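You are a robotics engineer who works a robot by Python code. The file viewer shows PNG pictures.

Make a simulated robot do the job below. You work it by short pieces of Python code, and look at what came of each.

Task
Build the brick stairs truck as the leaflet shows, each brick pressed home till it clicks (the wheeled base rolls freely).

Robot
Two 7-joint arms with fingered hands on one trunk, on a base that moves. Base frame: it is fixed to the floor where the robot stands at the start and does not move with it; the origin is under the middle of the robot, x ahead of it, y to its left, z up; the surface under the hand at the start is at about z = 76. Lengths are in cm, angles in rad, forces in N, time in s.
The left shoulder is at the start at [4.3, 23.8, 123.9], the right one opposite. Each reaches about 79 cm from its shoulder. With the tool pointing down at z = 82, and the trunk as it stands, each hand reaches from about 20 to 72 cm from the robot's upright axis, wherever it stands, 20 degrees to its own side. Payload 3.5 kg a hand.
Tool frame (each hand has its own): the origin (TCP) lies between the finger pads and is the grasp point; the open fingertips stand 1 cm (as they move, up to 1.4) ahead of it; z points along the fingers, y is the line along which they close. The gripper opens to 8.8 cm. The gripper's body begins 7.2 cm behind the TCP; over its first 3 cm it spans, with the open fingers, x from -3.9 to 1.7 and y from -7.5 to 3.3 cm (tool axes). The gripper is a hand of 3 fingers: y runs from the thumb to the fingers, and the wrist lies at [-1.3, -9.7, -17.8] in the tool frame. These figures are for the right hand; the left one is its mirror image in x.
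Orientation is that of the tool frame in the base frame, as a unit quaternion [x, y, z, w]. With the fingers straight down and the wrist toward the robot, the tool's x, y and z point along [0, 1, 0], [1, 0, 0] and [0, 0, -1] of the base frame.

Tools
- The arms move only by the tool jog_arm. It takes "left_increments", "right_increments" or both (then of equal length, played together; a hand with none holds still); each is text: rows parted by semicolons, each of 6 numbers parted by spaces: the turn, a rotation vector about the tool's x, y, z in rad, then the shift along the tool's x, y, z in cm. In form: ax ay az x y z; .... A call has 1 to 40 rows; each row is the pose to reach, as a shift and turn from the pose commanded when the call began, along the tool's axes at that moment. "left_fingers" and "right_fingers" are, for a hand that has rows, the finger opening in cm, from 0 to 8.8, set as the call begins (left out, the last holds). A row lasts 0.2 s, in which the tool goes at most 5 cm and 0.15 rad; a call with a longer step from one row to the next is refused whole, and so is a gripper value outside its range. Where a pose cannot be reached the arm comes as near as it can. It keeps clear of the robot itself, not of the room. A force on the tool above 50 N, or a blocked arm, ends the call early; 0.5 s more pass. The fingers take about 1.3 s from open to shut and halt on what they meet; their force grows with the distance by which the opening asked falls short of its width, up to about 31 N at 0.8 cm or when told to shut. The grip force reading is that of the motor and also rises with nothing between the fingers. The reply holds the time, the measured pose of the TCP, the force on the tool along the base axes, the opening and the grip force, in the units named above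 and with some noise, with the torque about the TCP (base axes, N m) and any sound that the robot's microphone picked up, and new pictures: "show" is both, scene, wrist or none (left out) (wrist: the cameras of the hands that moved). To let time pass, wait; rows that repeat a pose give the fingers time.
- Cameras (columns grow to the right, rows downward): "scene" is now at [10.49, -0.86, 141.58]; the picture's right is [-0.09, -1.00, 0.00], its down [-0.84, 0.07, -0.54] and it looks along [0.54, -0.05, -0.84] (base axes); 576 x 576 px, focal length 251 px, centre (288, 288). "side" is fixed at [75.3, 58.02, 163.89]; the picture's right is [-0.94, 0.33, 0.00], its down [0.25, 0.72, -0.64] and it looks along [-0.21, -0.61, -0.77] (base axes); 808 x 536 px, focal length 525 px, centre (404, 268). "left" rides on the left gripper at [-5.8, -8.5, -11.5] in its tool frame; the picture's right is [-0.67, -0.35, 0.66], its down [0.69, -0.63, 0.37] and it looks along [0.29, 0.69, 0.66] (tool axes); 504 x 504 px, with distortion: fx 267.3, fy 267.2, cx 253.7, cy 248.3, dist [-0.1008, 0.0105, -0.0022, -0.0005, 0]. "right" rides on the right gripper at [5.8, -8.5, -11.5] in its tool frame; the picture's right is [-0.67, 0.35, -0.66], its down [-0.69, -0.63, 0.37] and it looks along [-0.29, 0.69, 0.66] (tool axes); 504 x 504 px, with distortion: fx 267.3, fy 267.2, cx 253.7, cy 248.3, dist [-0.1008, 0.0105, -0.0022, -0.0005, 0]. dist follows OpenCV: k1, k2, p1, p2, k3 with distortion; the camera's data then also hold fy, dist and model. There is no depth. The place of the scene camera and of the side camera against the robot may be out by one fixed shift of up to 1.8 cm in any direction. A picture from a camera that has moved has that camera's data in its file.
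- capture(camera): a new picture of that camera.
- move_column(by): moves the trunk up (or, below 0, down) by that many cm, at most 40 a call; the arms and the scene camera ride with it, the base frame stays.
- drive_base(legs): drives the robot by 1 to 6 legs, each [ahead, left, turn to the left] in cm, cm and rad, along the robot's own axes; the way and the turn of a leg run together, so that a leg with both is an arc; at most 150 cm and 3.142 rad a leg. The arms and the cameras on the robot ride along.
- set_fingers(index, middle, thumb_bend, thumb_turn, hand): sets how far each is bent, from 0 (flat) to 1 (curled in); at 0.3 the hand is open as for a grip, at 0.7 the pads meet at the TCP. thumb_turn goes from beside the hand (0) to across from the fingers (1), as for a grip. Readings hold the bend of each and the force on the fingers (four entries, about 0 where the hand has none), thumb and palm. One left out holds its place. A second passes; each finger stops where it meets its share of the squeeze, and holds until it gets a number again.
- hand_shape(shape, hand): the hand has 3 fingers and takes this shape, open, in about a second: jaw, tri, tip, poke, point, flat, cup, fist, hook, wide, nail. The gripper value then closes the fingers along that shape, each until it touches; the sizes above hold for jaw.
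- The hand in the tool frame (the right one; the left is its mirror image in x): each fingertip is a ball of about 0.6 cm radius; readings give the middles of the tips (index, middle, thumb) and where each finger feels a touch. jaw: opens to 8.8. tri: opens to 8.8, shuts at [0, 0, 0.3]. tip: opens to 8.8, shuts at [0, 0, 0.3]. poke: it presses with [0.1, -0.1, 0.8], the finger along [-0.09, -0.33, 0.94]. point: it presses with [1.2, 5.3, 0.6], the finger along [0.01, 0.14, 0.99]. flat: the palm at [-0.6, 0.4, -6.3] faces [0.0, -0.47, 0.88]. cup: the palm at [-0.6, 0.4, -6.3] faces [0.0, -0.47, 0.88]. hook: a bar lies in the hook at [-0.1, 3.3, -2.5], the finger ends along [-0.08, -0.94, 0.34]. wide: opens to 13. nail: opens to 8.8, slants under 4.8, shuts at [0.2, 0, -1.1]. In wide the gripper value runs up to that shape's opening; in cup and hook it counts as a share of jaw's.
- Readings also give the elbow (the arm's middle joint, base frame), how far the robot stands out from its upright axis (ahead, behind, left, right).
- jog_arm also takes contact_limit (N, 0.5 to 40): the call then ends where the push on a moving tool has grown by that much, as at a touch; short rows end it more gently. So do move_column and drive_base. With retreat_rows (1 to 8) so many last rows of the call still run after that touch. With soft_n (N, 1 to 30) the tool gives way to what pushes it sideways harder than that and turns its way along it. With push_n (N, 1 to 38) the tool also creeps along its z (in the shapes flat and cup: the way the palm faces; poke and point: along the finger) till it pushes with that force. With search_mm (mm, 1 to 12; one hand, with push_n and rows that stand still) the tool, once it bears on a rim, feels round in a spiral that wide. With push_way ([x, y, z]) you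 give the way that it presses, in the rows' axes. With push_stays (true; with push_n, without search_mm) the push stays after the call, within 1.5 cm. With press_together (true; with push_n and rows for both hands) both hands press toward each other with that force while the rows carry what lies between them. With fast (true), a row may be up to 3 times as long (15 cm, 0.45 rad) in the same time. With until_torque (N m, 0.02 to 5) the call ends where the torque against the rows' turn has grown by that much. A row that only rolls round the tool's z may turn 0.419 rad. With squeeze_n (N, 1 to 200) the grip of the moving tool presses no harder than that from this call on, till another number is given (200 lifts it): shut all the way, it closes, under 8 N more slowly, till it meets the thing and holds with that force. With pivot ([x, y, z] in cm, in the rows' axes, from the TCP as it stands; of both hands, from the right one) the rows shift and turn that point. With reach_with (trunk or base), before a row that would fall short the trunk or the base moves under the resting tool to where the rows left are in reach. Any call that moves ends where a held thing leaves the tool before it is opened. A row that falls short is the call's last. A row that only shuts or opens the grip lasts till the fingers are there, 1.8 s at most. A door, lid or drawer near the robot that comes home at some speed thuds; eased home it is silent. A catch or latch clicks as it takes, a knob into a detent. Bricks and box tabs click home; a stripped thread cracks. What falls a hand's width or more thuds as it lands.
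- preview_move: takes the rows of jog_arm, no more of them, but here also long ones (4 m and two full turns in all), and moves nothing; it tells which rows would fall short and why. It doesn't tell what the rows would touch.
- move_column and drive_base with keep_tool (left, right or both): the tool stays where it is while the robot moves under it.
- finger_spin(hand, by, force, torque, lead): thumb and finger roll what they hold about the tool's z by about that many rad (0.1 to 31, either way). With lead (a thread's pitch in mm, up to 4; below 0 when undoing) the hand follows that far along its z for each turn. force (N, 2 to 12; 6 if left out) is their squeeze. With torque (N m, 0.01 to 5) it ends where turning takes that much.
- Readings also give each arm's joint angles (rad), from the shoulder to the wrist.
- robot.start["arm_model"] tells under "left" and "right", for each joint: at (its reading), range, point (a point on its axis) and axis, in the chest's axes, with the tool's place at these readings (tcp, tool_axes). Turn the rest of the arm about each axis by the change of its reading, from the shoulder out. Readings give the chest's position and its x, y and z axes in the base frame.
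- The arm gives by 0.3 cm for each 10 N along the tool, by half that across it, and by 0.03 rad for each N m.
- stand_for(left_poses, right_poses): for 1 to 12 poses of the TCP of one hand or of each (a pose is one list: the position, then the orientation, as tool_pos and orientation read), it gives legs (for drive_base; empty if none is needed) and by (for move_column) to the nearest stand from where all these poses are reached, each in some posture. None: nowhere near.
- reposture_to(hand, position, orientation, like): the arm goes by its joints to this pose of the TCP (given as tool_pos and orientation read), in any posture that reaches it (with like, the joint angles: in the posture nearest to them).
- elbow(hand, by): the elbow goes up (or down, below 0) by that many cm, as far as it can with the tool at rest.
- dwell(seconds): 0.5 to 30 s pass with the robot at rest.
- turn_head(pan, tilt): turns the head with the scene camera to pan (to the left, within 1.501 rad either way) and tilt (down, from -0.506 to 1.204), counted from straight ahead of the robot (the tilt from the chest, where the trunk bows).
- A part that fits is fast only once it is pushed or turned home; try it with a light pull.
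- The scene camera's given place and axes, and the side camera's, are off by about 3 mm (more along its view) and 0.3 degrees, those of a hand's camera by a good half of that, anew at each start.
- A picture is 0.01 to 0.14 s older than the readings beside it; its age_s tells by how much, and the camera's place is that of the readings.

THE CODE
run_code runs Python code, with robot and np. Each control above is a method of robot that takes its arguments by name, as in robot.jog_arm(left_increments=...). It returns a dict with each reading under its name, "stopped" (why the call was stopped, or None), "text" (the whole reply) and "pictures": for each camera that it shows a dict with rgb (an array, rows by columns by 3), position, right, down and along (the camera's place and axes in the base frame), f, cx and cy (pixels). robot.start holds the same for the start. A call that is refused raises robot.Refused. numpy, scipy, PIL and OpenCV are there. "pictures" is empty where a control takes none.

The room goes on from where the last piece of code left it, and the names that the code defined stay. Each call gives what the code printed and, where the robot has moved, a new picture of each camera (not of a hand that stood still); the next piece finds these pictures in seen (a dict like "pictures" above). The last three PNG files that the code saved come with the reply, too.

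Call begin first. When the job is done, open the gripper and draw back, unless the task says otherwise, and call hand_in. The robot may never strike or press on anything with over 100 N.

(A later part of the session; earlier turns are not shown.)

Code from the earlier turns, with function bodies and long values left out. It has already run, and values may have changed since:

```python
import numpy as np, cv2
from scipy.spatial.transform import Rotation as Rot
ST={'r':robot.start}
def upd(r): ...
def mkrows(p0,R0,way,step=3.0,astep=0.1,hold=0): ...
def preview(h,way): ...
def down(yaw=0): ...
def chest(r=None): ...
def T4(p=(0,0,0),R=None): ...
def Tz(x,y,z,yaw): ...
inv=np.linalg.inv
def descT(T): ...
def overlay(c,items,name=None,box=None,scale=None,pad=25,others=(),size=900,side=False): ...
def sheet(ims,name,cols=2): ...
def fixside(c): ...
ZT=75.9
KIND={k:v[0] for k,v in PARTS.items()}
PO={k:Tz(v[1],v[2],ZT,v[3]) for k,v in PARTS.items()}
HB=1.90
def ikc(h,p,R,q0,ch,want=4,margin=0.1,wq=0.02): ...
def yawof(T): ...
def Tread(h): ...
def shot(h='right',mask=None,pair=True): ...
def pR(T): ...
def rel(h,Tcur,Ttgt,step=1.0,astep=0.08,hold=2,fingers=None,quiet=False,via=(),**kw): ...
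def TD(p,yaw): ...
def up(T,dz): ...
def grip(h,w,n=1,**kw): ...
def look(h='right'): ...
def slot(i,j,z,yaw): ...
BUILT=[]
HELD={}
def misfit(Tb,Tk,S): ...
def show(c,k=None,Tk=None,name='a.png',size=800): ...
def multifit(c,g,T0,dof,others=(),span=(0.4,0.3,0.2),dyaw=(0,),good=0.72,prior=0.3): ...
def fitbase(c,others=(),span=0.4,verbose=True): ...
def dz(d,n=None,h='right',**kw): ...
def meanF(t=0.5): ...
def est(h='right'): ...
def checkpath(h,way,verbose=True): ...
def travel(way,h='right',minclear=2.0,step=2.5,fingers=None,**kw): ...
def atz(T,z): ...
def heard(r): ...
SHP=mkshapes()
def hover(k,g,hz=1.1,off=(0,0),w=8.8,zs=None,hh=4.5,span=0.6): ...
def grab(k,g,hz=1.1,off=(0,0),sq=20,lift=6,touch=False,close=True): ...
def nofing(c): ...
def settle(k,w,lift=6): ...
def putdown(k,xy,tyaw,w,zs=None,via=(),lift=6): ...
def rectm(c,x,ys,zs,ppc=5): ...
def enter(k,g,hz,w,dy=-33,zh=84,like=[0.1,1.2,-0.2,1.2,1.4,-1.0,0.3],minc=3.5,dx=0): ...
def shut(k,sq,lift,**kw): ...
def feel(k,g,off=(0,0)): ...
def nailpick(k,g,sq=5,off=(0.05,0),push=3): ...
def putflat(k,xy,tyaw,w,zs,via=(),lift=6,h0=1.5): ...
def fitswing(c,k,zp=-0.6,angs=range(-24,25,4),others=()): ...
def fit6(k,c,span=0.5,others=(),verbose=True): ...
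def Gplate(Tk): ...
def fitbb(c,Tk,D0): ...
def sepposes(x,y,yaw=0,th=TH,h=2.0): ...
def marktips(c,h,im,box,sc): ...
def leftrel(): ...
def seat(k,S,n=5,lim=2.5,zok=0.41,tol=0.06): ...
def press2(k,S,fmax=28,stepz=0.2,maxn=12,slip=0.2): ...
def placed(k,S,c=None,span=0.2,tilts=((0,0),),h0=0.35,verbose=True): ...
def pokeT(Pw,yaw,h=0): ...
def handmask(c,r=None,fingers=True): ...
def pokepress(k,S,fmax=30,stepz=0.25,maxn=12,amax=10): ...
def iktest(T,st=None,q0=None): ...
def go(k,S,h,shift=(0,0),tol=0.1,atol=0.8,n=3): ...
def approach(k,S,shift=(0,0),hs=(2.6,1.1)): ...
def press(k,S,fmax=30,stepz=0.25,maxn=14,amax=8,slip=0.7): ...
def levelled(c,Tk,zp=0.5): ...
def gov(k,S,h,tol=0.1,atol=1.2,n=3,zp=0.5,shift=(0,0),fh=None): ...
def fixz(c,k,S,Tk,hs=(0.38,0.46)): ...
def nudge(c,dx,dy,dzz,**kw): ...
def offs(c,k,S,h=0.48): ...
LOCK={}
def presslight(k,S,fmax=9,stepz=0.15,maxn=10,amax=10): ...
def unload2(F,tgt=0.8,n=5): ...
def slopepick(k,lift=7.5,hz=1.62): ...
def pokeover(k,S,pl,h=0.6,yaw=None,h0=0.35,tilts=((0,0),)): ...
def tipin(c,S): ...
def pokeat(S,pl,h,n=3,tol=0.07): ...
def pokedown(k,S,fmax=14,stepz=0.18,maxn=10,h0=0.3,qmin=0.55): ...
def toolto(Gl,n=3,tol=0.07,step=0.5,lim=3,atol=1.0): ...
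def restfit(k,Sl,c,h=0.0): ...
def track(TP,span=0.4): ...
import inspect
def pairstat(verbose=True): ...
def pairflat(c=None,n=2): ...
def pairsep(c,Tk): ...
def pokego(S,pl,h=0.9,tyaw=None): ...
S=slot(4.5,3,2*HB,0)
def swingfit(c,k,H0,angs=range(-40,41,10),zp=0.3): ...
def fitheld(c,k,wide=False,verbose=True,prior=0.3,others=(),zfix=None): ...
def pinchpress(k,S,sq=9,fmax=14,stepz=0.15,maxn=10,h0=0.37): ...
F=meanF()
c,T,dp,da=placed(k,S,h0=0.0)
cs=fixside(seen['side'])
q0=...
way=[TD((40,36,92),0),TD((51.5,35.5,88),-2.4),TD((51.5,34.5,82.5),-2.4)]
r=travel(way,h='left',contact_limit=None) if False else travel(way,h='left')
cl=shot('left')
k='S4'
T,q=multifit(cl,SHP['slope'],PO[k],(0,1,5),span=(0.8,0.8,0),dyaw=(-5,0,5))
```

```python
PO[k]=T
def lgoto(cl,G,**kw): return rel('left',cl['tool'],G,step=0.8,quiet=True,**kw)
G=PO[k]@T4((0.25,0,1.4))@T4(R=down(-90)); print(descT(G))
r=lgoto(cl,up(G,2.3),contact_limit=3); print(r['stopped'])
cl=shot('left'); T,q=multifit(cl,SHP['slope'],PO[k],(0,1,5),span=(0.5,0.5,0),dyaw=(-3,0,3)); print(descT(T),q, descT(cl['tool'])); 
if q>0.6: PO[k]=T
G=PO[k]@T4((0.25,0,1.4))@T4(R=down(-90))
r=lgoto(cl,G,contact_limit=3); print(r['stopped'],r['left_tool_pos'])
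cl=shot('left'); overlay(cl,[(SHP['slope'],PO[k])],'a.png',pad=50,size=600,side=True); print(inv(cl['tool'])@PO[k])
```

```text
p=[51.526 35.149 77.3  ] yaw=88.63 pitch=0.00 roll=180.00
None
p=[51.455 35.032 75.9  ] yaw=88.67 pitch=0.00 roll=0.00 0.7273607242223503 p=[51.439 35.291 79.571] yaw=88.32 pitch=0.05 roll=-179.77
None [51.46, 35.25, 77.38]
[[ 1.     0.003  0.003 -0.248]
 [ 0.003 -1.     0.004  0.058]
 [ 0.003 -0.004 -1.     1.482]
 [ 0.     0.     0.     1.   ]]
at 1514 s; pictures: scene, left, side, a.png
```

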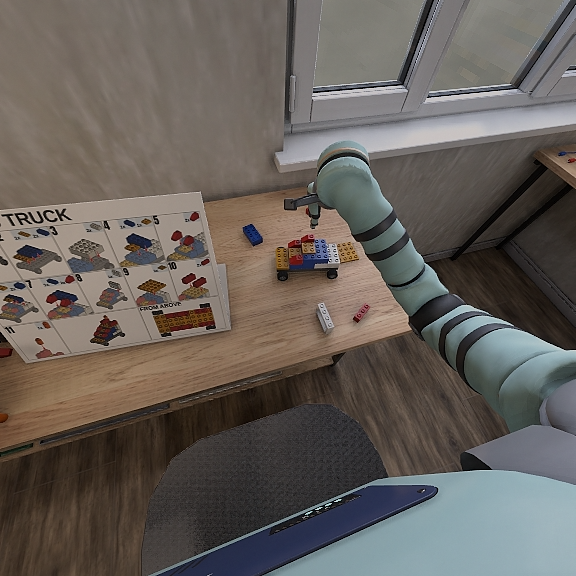

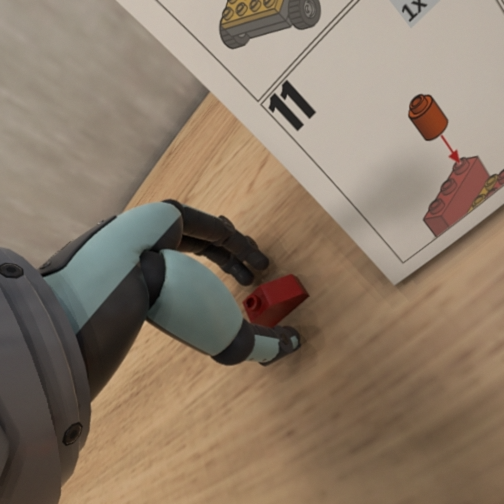

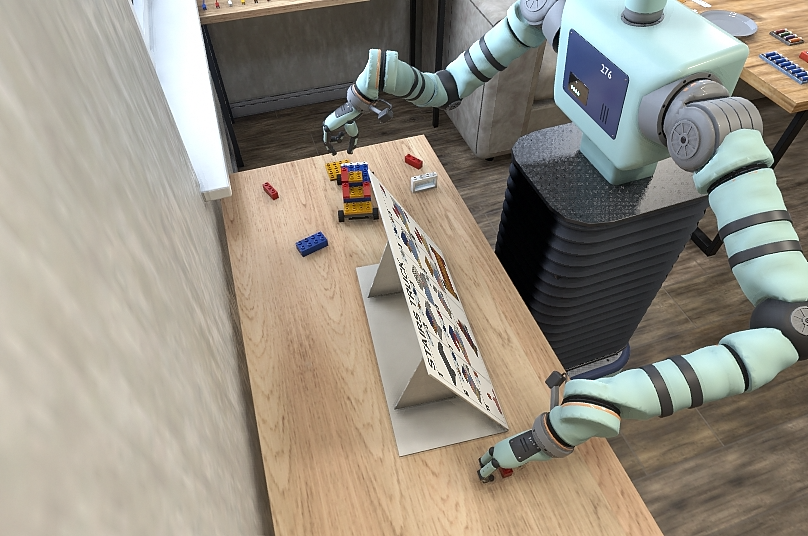

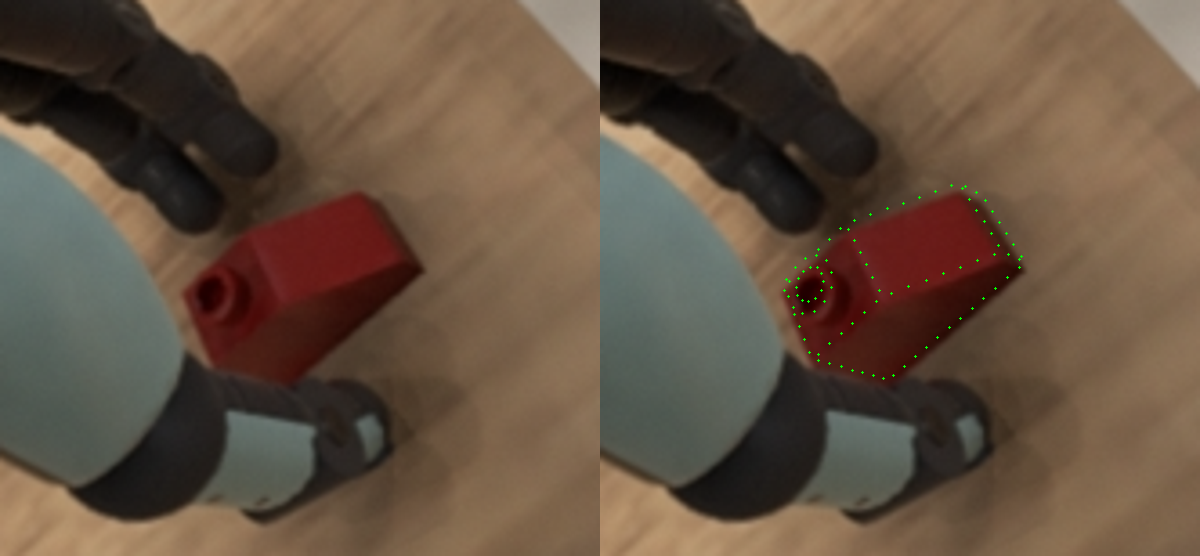

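```python
r=grip('left',0,6,squeeze_n=9); print(r['left_width'],r.get('left_touch'))
r=dz(-1.5,3,h='left'); r=dz(-5,5,h='left'); print(r['left_width'],r.get('left_touch'))
cl=shot('left'); HL=T4((-0.25,-0.1,1.48))@T4(R=Rot.from_matrix(np.diag([1,-1,-1.])))
T,q=multifit(cl,SHP['slope'],cl['tool']@HL,range(6),span=(0.3,0.3,0.2)); HL=inv(cl['tool'])@T; print(HL.round(2),q)
overlay(cl,[(SHP['slope'],T)],'a.png',pad=50,size=600,side=True)
way=[TD((40,36,86),-5),TD((36,12,85),-60),TD((37,-7,81),-105)]
checkpath('left',way)
```

```text
0.82 [[-0.82, 0.51, 0.36], [0.72, 0.46, 0.42], [0.1, -0.97, 0.28]]
0.81 [[-0.75, 0.51, 0.46], [0.66, 0.52, 0.44], [0.0, -1.04, 0.27]]
[[ 1.   -0.05 -0.01 -0.21]
 [-0.05 -1.    0.   -0.14]
 [-0.01 -0.   -1.    1.45]
 [ 0.    0.    0.    1.  ]] 0.6109876632593668
path: leaflet 5.7 wall 38.3 table 16.5 ikerr 10.63 q [-1.14  2.56  0.83  2.28 -0.61  0.19  1.59]
at 1520 s; pictures: scene, left, side, a.png
```

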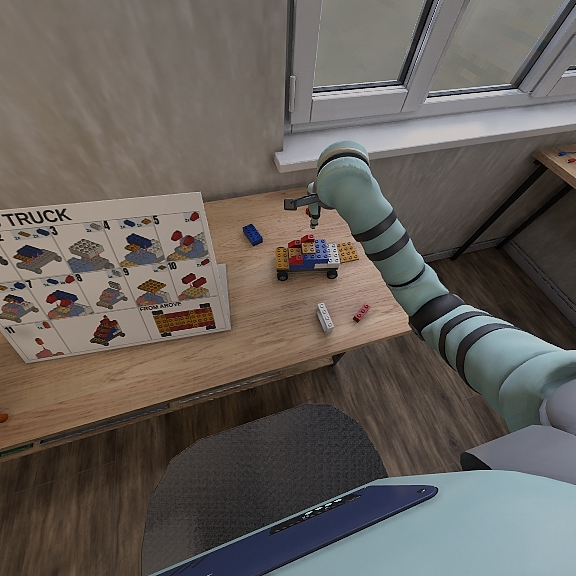

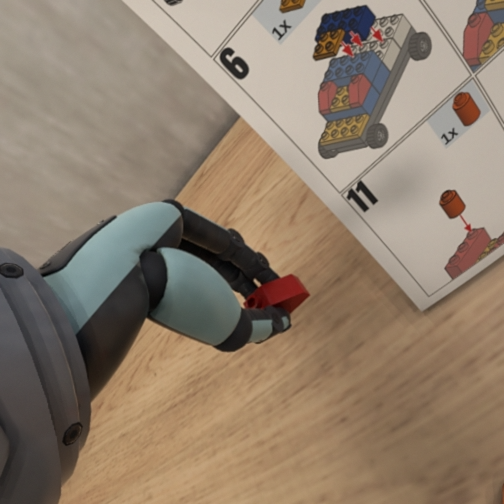

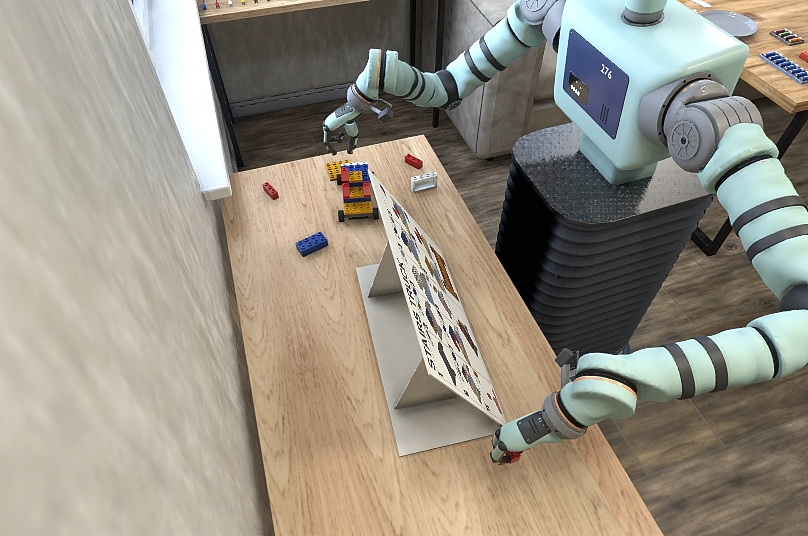

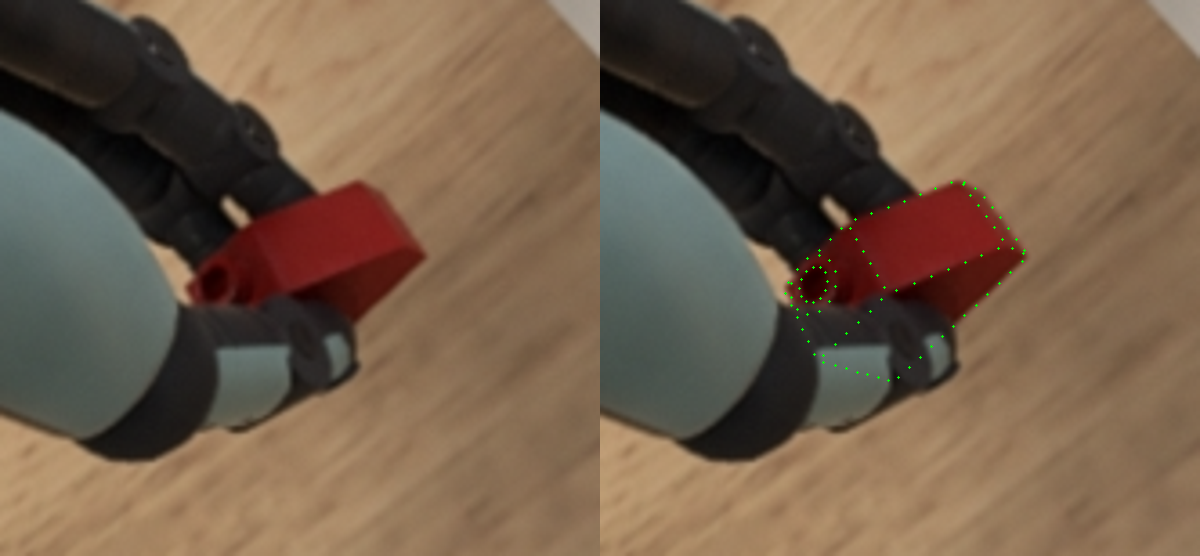

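```python
for way in ([TD((40,36,87),0),TD((38,15,87),0),TD((37,2,86),-30),TD((37,-7,81),-100)],
            [TD((42,36,88),0),TD((39,20,88),-10),TD((38,5,86),-45),TD((37,-7,81),-100)],
            [TD((40,36,87),5),TD((38,10,87),10),TD((37,-5,86),-20),TD((37,-7,81),-100)]):
    print(checkpath('left',way))
    rows=mkrows('left',[pR(T) for T in way]) if False else None
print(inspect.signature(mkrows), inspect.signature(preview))
```

```text
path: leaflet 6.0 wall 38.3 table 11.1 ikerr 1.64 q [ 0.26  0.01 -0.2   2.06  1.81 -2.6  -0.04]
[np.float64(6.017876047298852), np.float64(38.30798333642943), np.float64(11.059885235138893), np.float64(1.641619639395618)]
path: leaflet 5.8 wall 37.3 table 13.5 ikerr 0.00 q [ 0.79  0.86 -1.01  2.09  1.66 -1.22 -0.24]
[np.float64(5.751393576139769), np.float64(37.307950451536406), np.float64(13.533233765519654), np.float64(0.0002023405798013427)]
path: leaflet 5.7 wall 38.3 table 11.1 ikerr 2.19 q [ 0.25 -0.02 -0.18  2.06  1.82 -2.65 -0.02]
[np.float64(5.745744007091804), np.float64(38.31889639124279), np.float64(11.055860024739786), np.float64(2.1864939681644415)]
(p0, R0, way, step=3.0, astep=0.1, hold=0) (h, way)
at 1520 s; pictures: none, as the robot has not moved
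```

```python
way=[TD((42,36,88),0),TD((39,20,88),-10),TD((38,5,86),-45),TD((37,-7,81),-100)]
r=travel(way,h='left'); print(r['stopped'],r['left_width'],r.get('left_touch'))
cl=shot('left'); T,q=multifit(cl,SHP['slope'],cl['tool']@HL,range(6),span=(0.3,0.3,0.2)); print((inv(cl['tool'])@T).round(2),q,descT(T))
overlay(cl,[(SHP['slope'],T)],'a.png',pad=50,size=600,side=True)
```

```text
path: leaflet 5.8 wall 37.3 table 13.5 ikerr 0.00 q [ 0.79  0.86 -1.01  2.09  1.66 -1.22 -0.24]
travel -> [37.11, -6.97, 81.06] F [0.0, 0.3, 0.4] q [ 0.74  0.85 -0.96  2.1   1.66 -1.26 -0.24] clear [7.6, 16.0, 43.9, 13.7] 
None 0.81 [[-0.78, 0.51, 0.44], [0.69, 0.51, 0.4], [0.01, -1.11, 0.34]]
[[ 1.   -0.04  0.02 -0.21]
 [-0.04 -1.    0.03 -0.15]
 [ 0.01 -0.03 -1.    1.48]
 [ 0.    0.    0.    1.  ]] 0.5738160920966612 p=[36.914 -6.508 79.627] yaw=-7.35 pitch=0.85 roll=1.53
at 1527 s; pictures: scene, left, side, a.png
```

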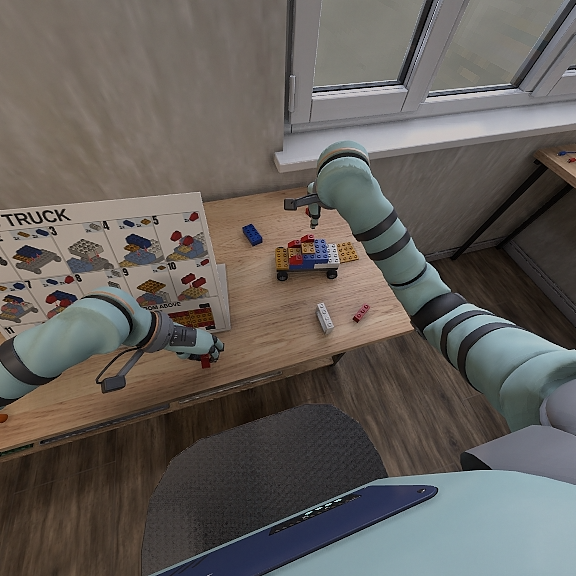

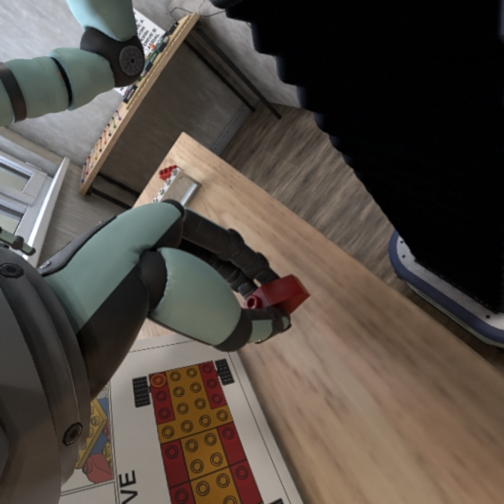

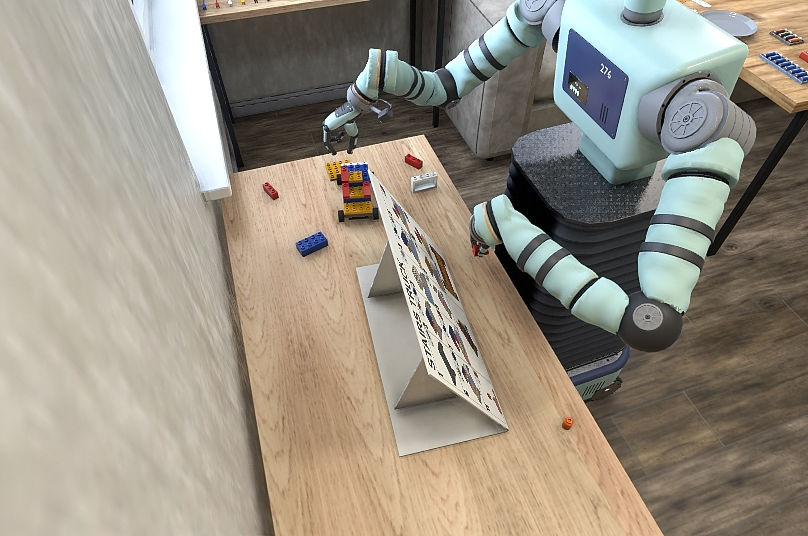

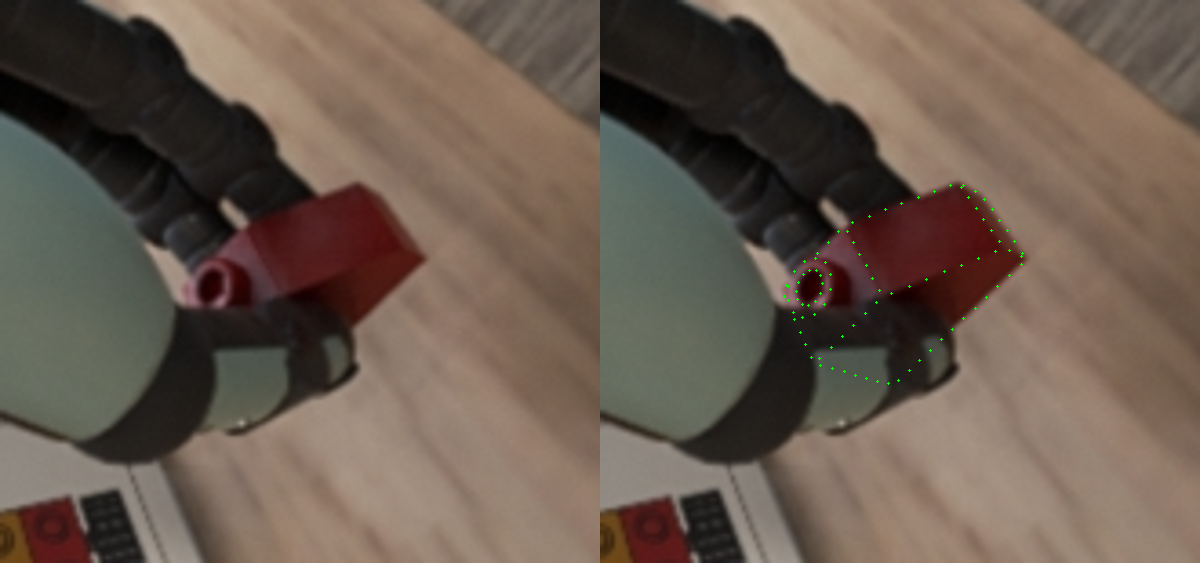

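```python
r=dz(3.1,5,h='left',contact_limit=3); print(r['stopped'],r['left_tool_pos'])
r=dz(1.1,12,h='left',contact_limit=1.8); print(r['stopped'],r['left_tool_pos'],r['left_force'] if 'left_force' in r else '')
cl=shot('left'); PO['S4']=cl['tool']@HL; T=PO['S4']; PO['S4']=Tz(T[0,3],T[1,3],ZT,yawof(T)); print(descT(T))
r=grip('left',3.5,3); r=dz(-1,3,h='left'); r=dz(-5,4,h='left')
cl=shot('left'); T,q=multifit(cl,SHP['slope'],PO['S4'],(0,1,5),span=(0.5,0.5,0),dyaw=(-3,0,3)); print(descT(T),q)
overlay(cl,[(SHP['slope'],T)],'a.png',pad=50,size=600,side=True)
for way in ([TD((38,5,86),-45),TD((39,20,88),-10),TD((38,31.6,83),0)],[TD((38,5,86),-45),TD((39,20,88),-10),TD((38,31.6,83),10),TD((38,31.6,77.2),10)]):
    checkpath('left',way)
```

```text
None [37.09, -6.88, 77.89]
  >> ["stopped in row 9 (left hand): the force on the tool changed by as much as was asked; the commanded pose now lies on the row's line, as far along as the tool got"]
stopped in row 9 (left hand): the force on the tool changed by as much as was asked; the commanded pose now lies on the row's line, as far along as the tool got [36.98, -6.93, 77.58] 
p=[36.819 -6.737 76.051] yaw=-6.89 pitch=-0.76 roll=-0.17
p=[36.899 -6.775 75.847] yaw=-9.24 pitch=0.00 roll=0.00 0.7043809874714175
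path: leaflet 7.5 wall 45.0 table 15.5 ikerr 0.00 q [-0.43  1.02  0.33  2.14  1.22 -1.11  0.55]
path: leaflet 5.6 wall 45.0 table 9.7 ikerr 0.00 q [-0.39  0.99  0.13  2.07  0.9  -1.01  0.81]
at 1535 s; pictures: scene, left, side, a.png
```

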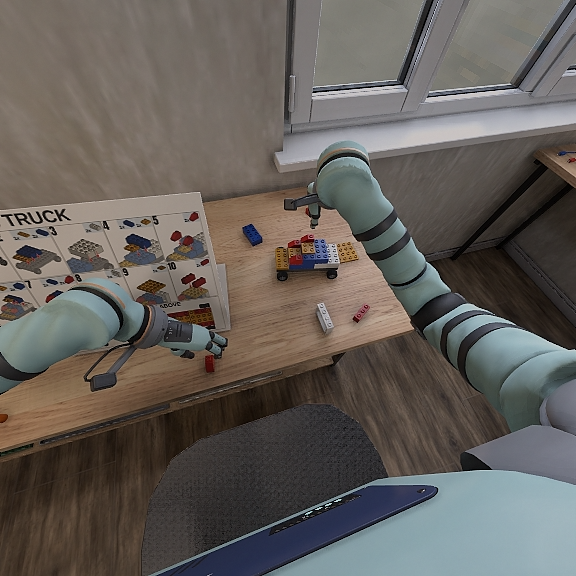

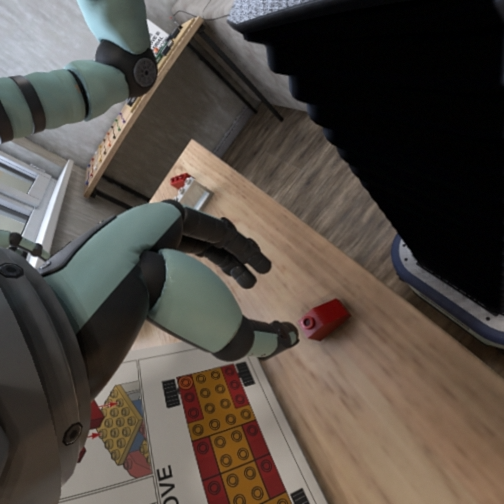

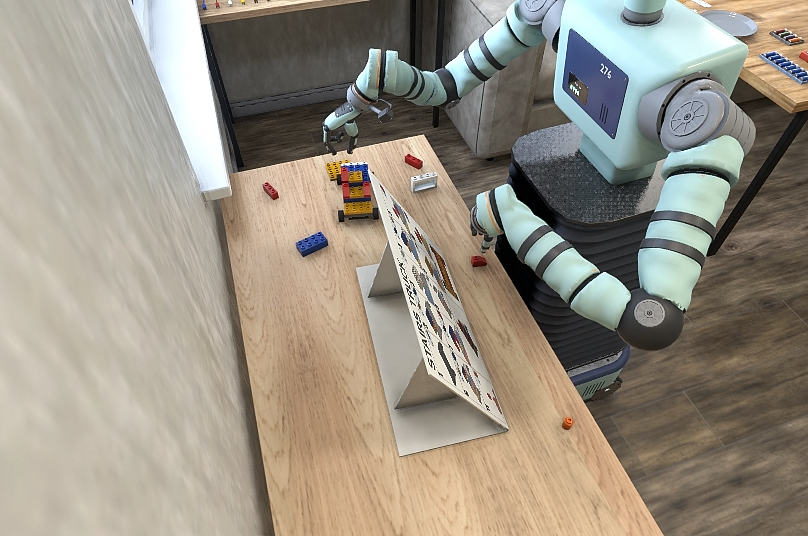

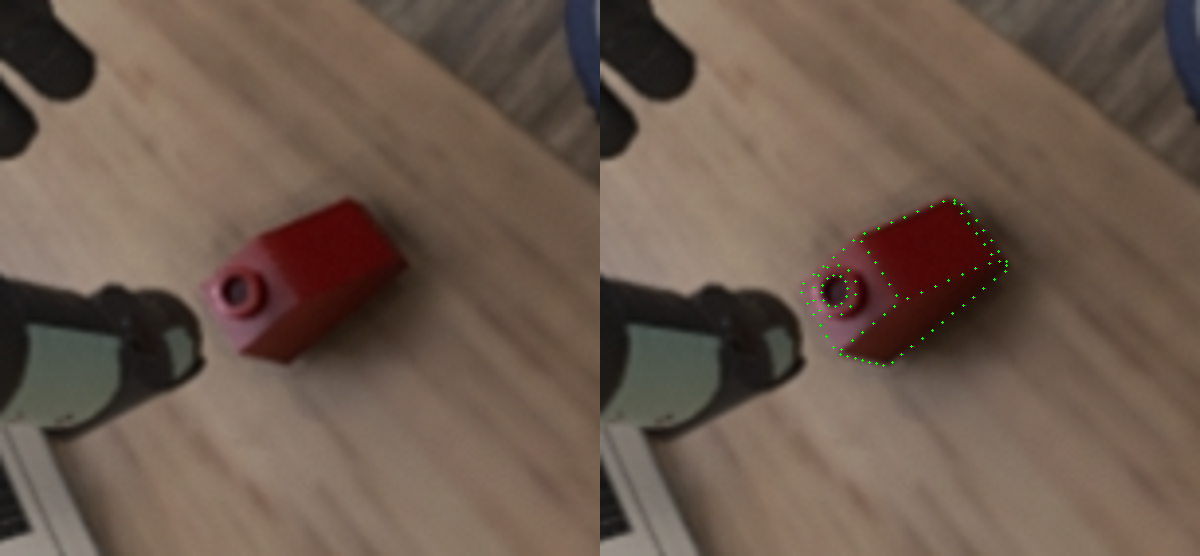

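```python
PO['S4']=T
r=travel([TD((38,3,87),-45)],h='left'); L1=shot('left')
r=travel([TD((39,12,88),-25)],h='left'); L2=shot('left')
r=travel([TD((39,20,88),-10)],h='left'); L3=shot('left')
r=travel([TD((38,31.6,88),10)],h='left'); L4=shot('left')
sheet([L1['rgb'],L2['rgb'],L3['rgb'],L4['rgb']],'leaf.png')
```

```text
path: leaflet 7.8 wall 45.9 table 16.8 ikerr 0.00 q [ 0.35  1.08 -0.52  2.49  1.22 -1.4   0.78]
travel -> [38.11, 2.92, 86.86] F [0.3, 0.4, -0.6] q [ 0.47  1.21 -0.67  2.5   1.16 -1.25  0.85] clear [7.7, 16.0, 46.9, 19.7] 
path: leaflet 7.7 wall 45.3 table 20.0 ikerr 0.00 q [ 0.12  1.39 -0.32  2.49  1.12 -1.15  1.  ]
travel -> [39.08, 11.84, 88.12] F [0.1, -0.8, -1.2] q [ 0.13  1.43 -0.33  2.5   1.12 -1.13  1.02] clear [7.7, 16.0, 45.2, 20.8] 
path: leaflet 8.0 wall 45.0 table 20.5 ikerr 0.00 q [-0.29  1.58  0.01  2.41  1.02 -0.94  1.14]
travel -> [39.01, 20.01, 88.26] F [-1.0, -0.4, 0.8] q [-0.33  1.59  0.04  2.43  1.   -0.93  1.16] clear [8.5, 16.0, 45.0, 20.8] 
path: leaflet 9.5 wall 45.5 table 20.5 ikerr 0.00 q [-0.61  1.34  0.42  2.24  1.14 -1.04  1.03]
travel -> [37.96, 31.84, 87.9] F [0.1, -0.6, 0.3] q [-0.72  1.43  0.45  2.24  1.09 -0.92  1.09] clear [10.8, 16.0, 46.1, 20.5]
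at 1542 s; pictures: scene, left, side, leaf.png
```

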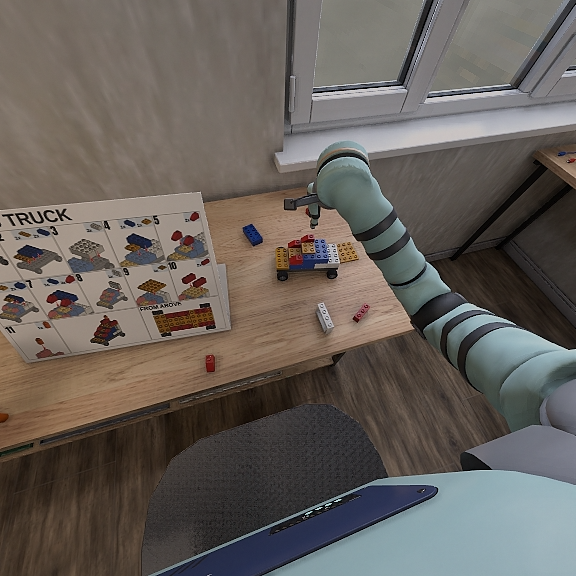

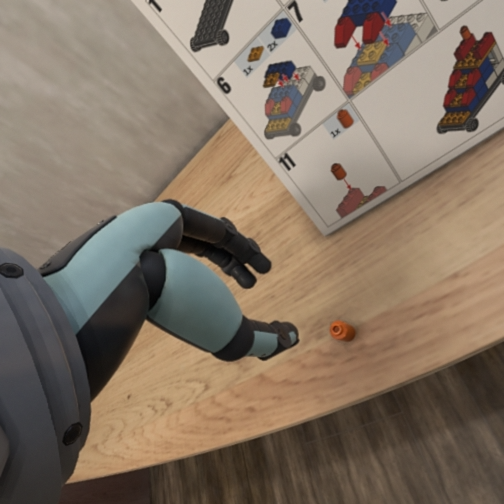

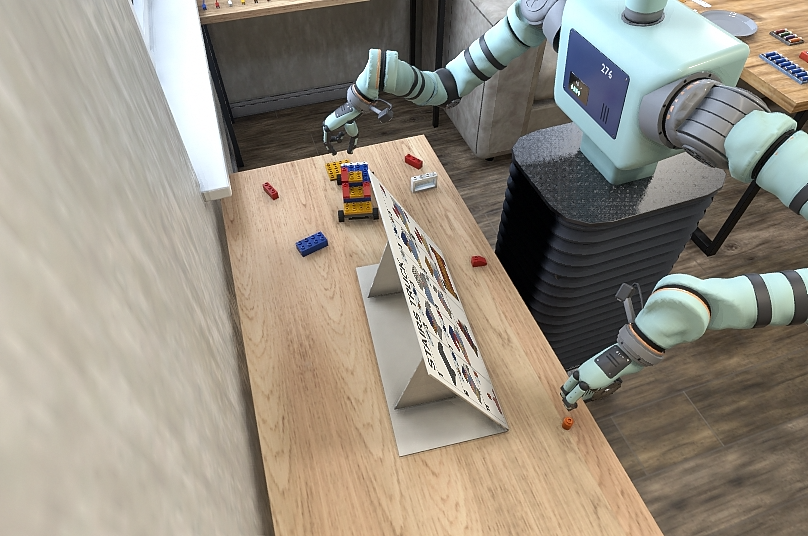

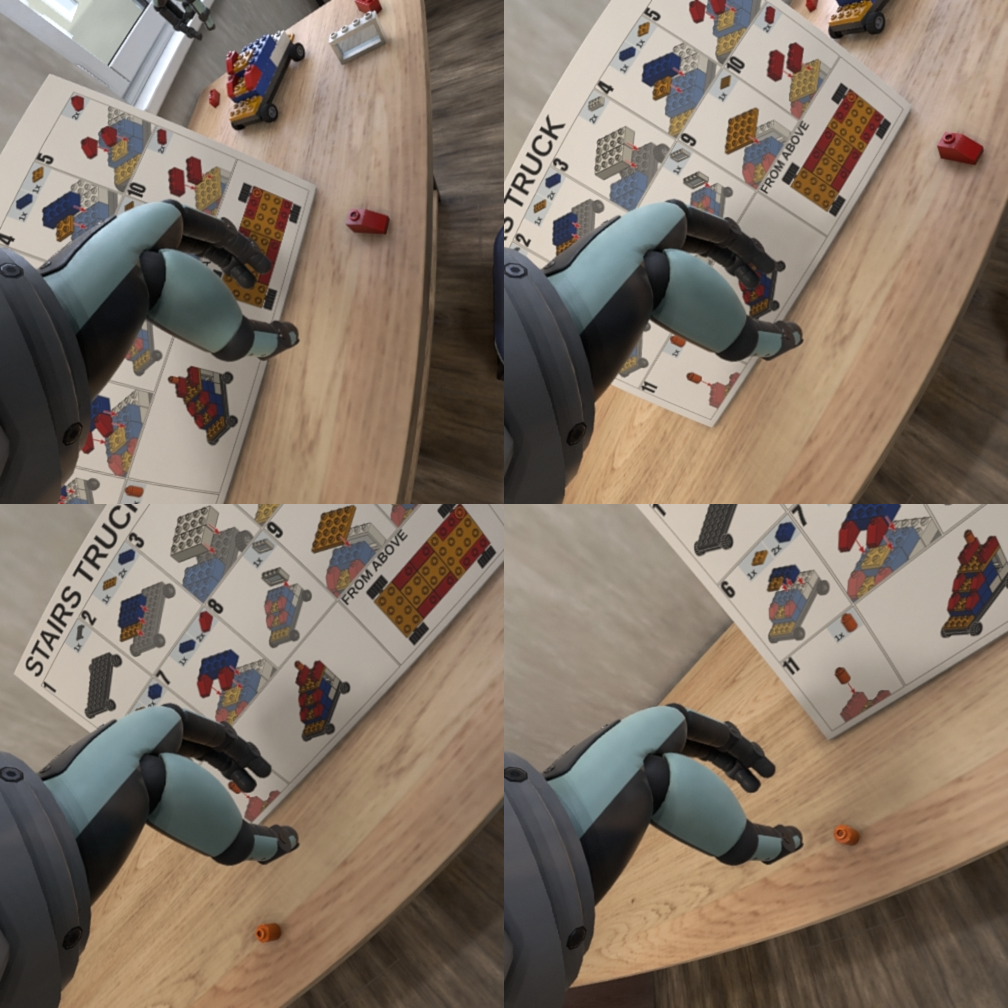

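```python
k='S4'
r=grip('right',3.6,2)
r=travel([TD((50,-32,92),10),TD((39,-17,88),60)])
c=hover(k,90,hz=1.62,off=(-0.25,0),w=3.6,zs=86,span=0.8)
```

```text
path: leaflet 6.1 wall 29.8 table 9.8 ikerr 0.00 q [ 0.47  0.33 -0.53  2.3   1.31 -2.04  0.69]
travel -> [38.92, -17.04, 88.12] F [0.0, -0.2, 0.7] q [ 0.5   0.38 -0.56  2.31  1.32 -2.01  0.72] clear [7.1, 16.0, 46.9, 14.5] 
path: leaflet 6.1 wall 46.9 table 8.1 ikerr 0.00 q [ 0.65  0.27 -0.85  1.98  1.22 -1.65  0.35]
travel -> [37.07, -6.8, 82.29] F [0.3, 0.6, 0.9] q [ 0.59  0.21 -0.8   1.99  1.21 -1.73  0.32] clear [7.9, 16.0, 47.1, 10.9] 
S4 p=[36.714 -6.8   75.847] yaw=-9.26 pitch=0.00 roll=0.00 q 0.72 moved [-0.185 -0.025  0.   ] -0.02
at 1549 s; pictures: scene, right, side, h.png
```

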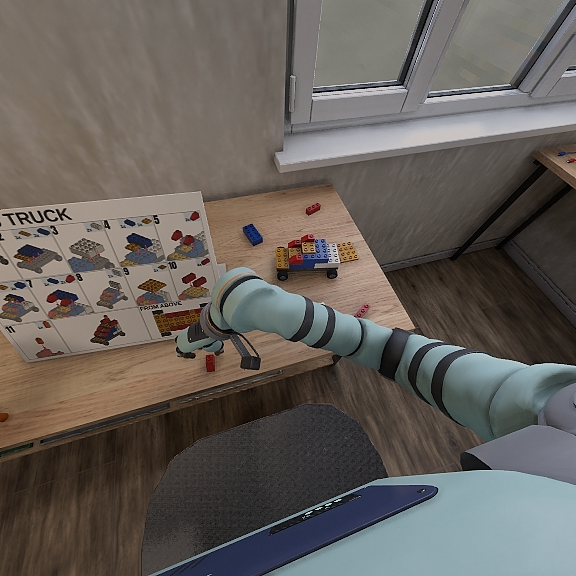

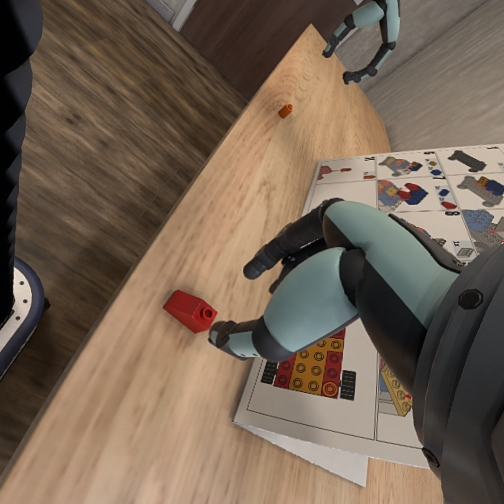

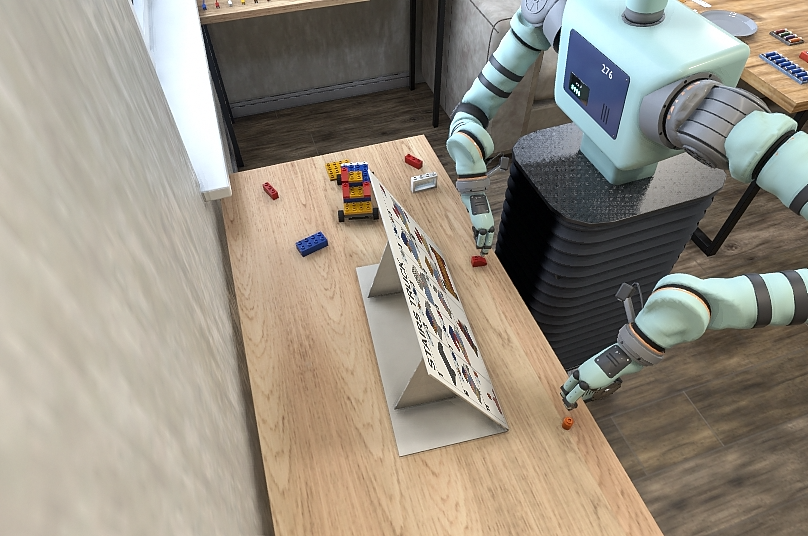

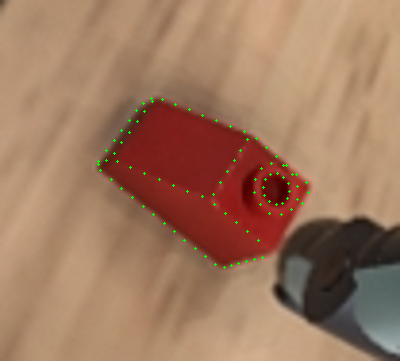

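```python
c=grab(k,90,hz=1.62,off=(-0.25,0),sq=7,lift=0)
LOCK[k]=(0,1,4,5)
dz(-1.2,3); c=look(); Tk=fitheld(c,k); print('touch',ST['r'].get('right_touch'),ST['r']['right_width'])
assert ST['qk']>0.55
S=slot(4.5,0,2*HB,0)
Gt=up(PO['base']@T4((0,-0.35,0))@S,2.0)@T4((0.25,0,1.92))@T4(R=down(90))
r=travel([atz(est(),85),TD((39,-17,88),60),atz(Gt,88),Gt])
c=look(); Tk=fitheld(c,k); Tb=fitbase(c,[(SHP[KIND[k]],Tk)]); print(misfit(Tb,Tk,S),ST['r'].get('right_touch')); show(c,k,Tk)
```

```text
S4 p=[36.713 -6.799 75.847] yaw=-9.32 pitch=0.00 roll=0.00 q 0.75 moved [-0.     0.001  0.   ] -0.06
S4 p=[36.701 -6.572 75.847] yaw=-9.48 pitch=0.00 roll=0.00 q 0.77 moved [-0.013  0.226  0.   ] -0.15
S4 p=[36.651 -6.796 75.847] yaw=-9.47 pitch=0.00 roll=0.00 q 0.64 moved [-0.049 -0.224  0.   ] 0.01
S4 p=[36.812 -6.697 75.847] yaw=-9.53 pitch=0.00 roll=0.00 q 0.66 moved [0.161 0.099 0.   ] -0.06
S4 p=[36.711 -6.754 75.847] yaw=-9.25 pitch=0.00 roll=0.00 q 0.67 moved [-0.101 -0.057  0.   ] 0.28
z samples [77.77 77.82 77.69 77.81 77.63 77.7 ] tcp above table 1.89 off (array([-0.021,  0.001,  0.08 ]), array([-0.01 , -0.467,  0.291]))
grip 0 1.3 [5.6, 0.0, 0.1, 0.1, 5.5, 0.0] [[0.14, 0.76, 0.33], None, [-0.05, -0.93, 0.21]] [0.4, 0.25, -0.09] [[0.11, 0.96, 0.35], [-0.73, -0.28, -4.46], [-0.02, -1.35, 0.17]]
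S4 p=[36.702 -6.816 75.847] yaw=-6.96 pitch=0.00 roll=0.00 q 0.82 moved [-0.009 -0.061  0.   ] 2.29
  in tool [ 0.257 -0.063  1.892]
held S4 in tool [ 0.266 -0.065  1.892] up [ 0.011 -0.001 -1.   ] x [-0.999  0.032 -0.011] q 0.82
touch [[0.17, 0.71, 0.38], None, [0.0, -0.91, 0.16]] 1.29
path: leaflet 5.5 wall 30.8 table 7.8 ikerr 0.00 q [ 0.5   0.43 -0.28  2.05  0.87 -2.14  1.46]
travel -> [53.49, -34.54, 86.86] F [0.2, 0.3, -0.4] q [ 0.52  0.48 -0.32  2.06  0.91 -2.15  1.52] clear [12.6, 18.0, 30.7, 13.4] 
held S4 in tool [ 0.32  -0.019  1.895] up [ 0.011 -0.001 -1.   ] x [-1.    -0.017 -0.011] q 0.72
base p=[ 56.079 -35.035  78.954] yaw=-102.99 pitch=0.00 roll=0.00 q 0.80 moved [-0.004 -0.037 -0.013]
(array([-0.15 , -0.161,  2.098]), array([ 0.305, -0.466, -1.084])) [[0.13, 0.74, 0.34], None, [0.03, -0.77, 0.18]]
at 1562 s; pictures: scene, right, side, a.png
```

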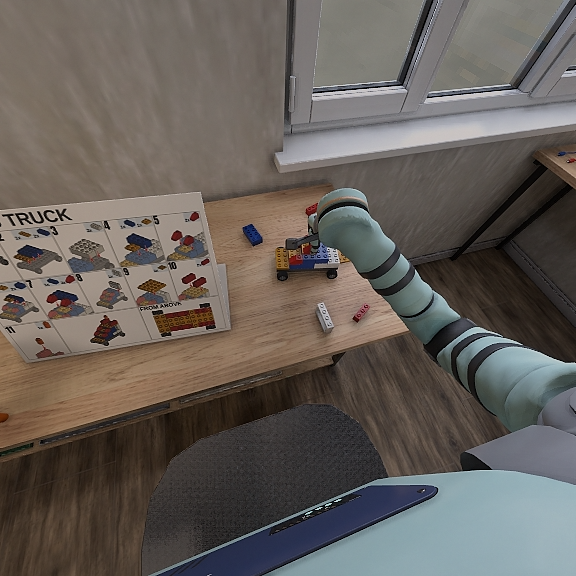

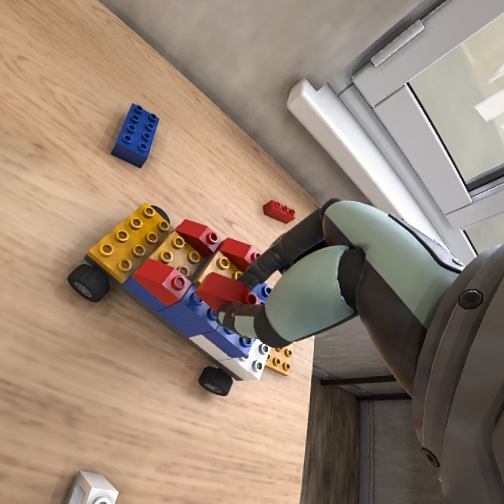

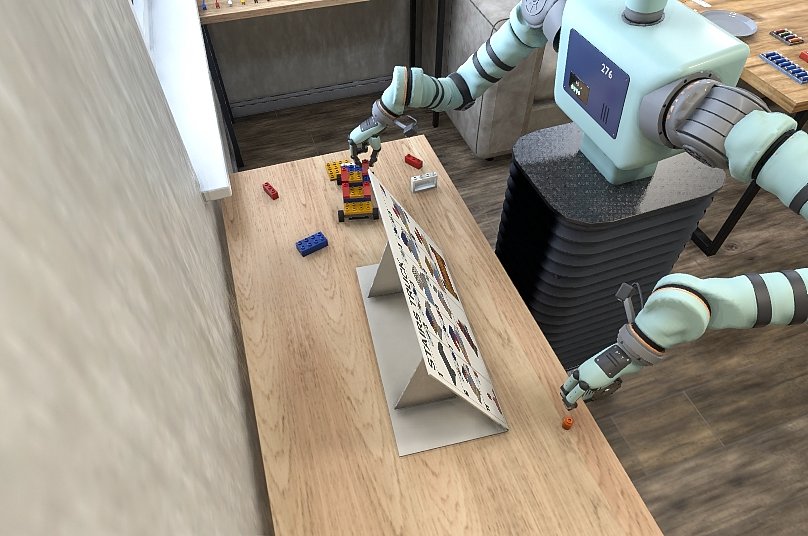

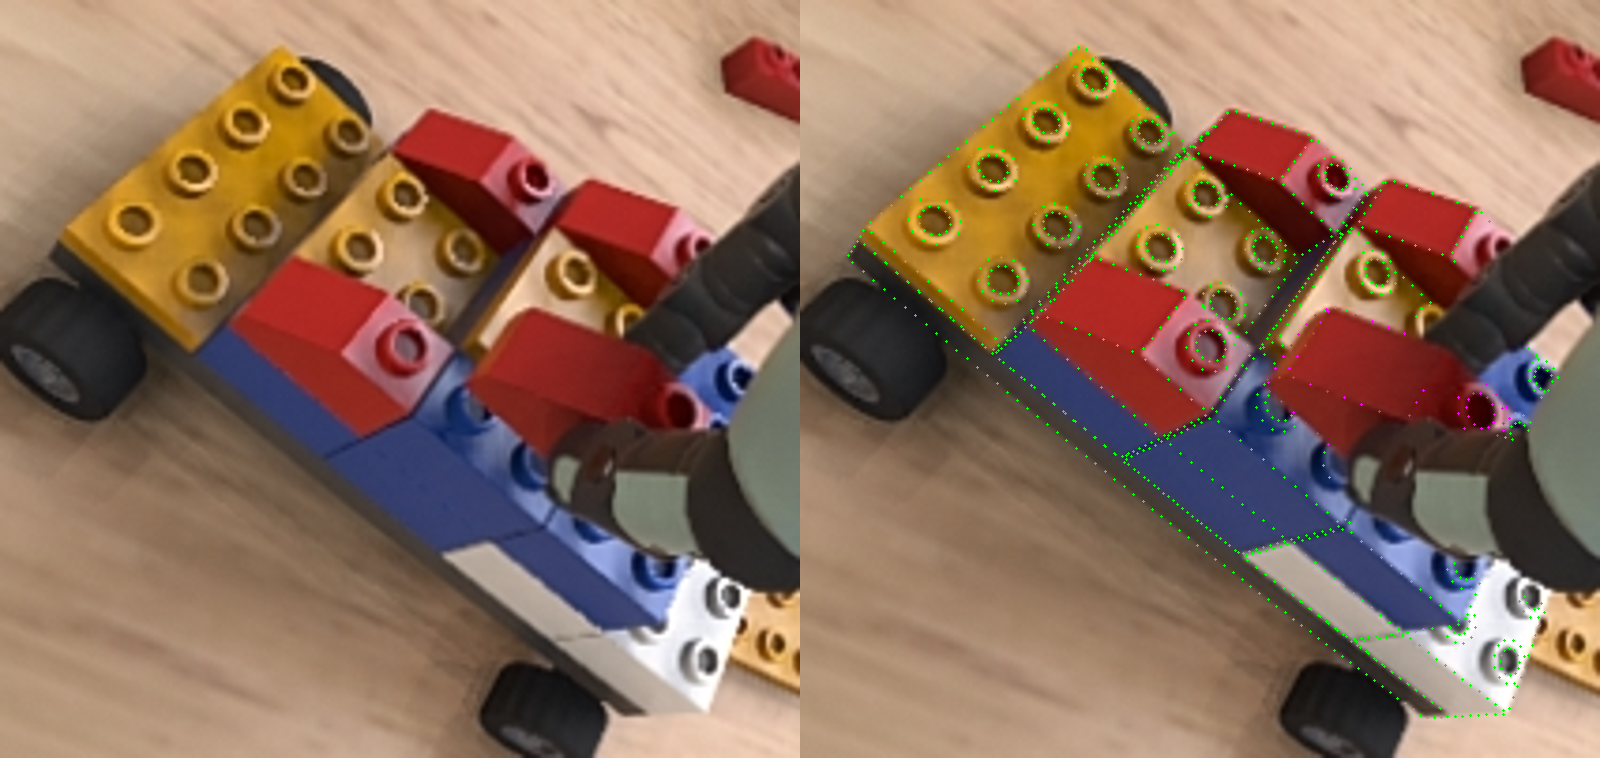

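```python
c,Tk,Tb=go(k,S,0.9,shift=(0,-0.2),tol=0.1,atol=1.2,n=2)
c,Tk,Tb=go(k,S,0.62,shift=(0,-0.03),tol=0.055,atol=1.2,n=4)
F=meanF(); show(c,k,Tk); print(ST['r'].get('right_touch'))
```

```text
go [-0.152  0.039  2.098] [ 0.31 -0.32 -0.95] q 0.74 0.80
  go [-0.039 -0.02   0.81 ] [ 0.25 -0.32  0.62] q 0.66 0.81
  go [-0.035 -0.186  0.807] [ 0.25 -0.3   0.47] q 0.67 0.81
  go [-0.039 -0.021  0.681] [-0.24 -1.17 -0.93] q 0.71 0.80
  F [-0.47, 0.04, -0.01] M [0.01, -0.01, -0.03] fingers [5.6, 0.0, 0.0, 0.0, 5.7, 0.1] 
[[-0.02, 0.7, 0.35], None, [0.07, -0.95, 0.15]]
at 1565 s; pictures: scene, right, side, a.png
```

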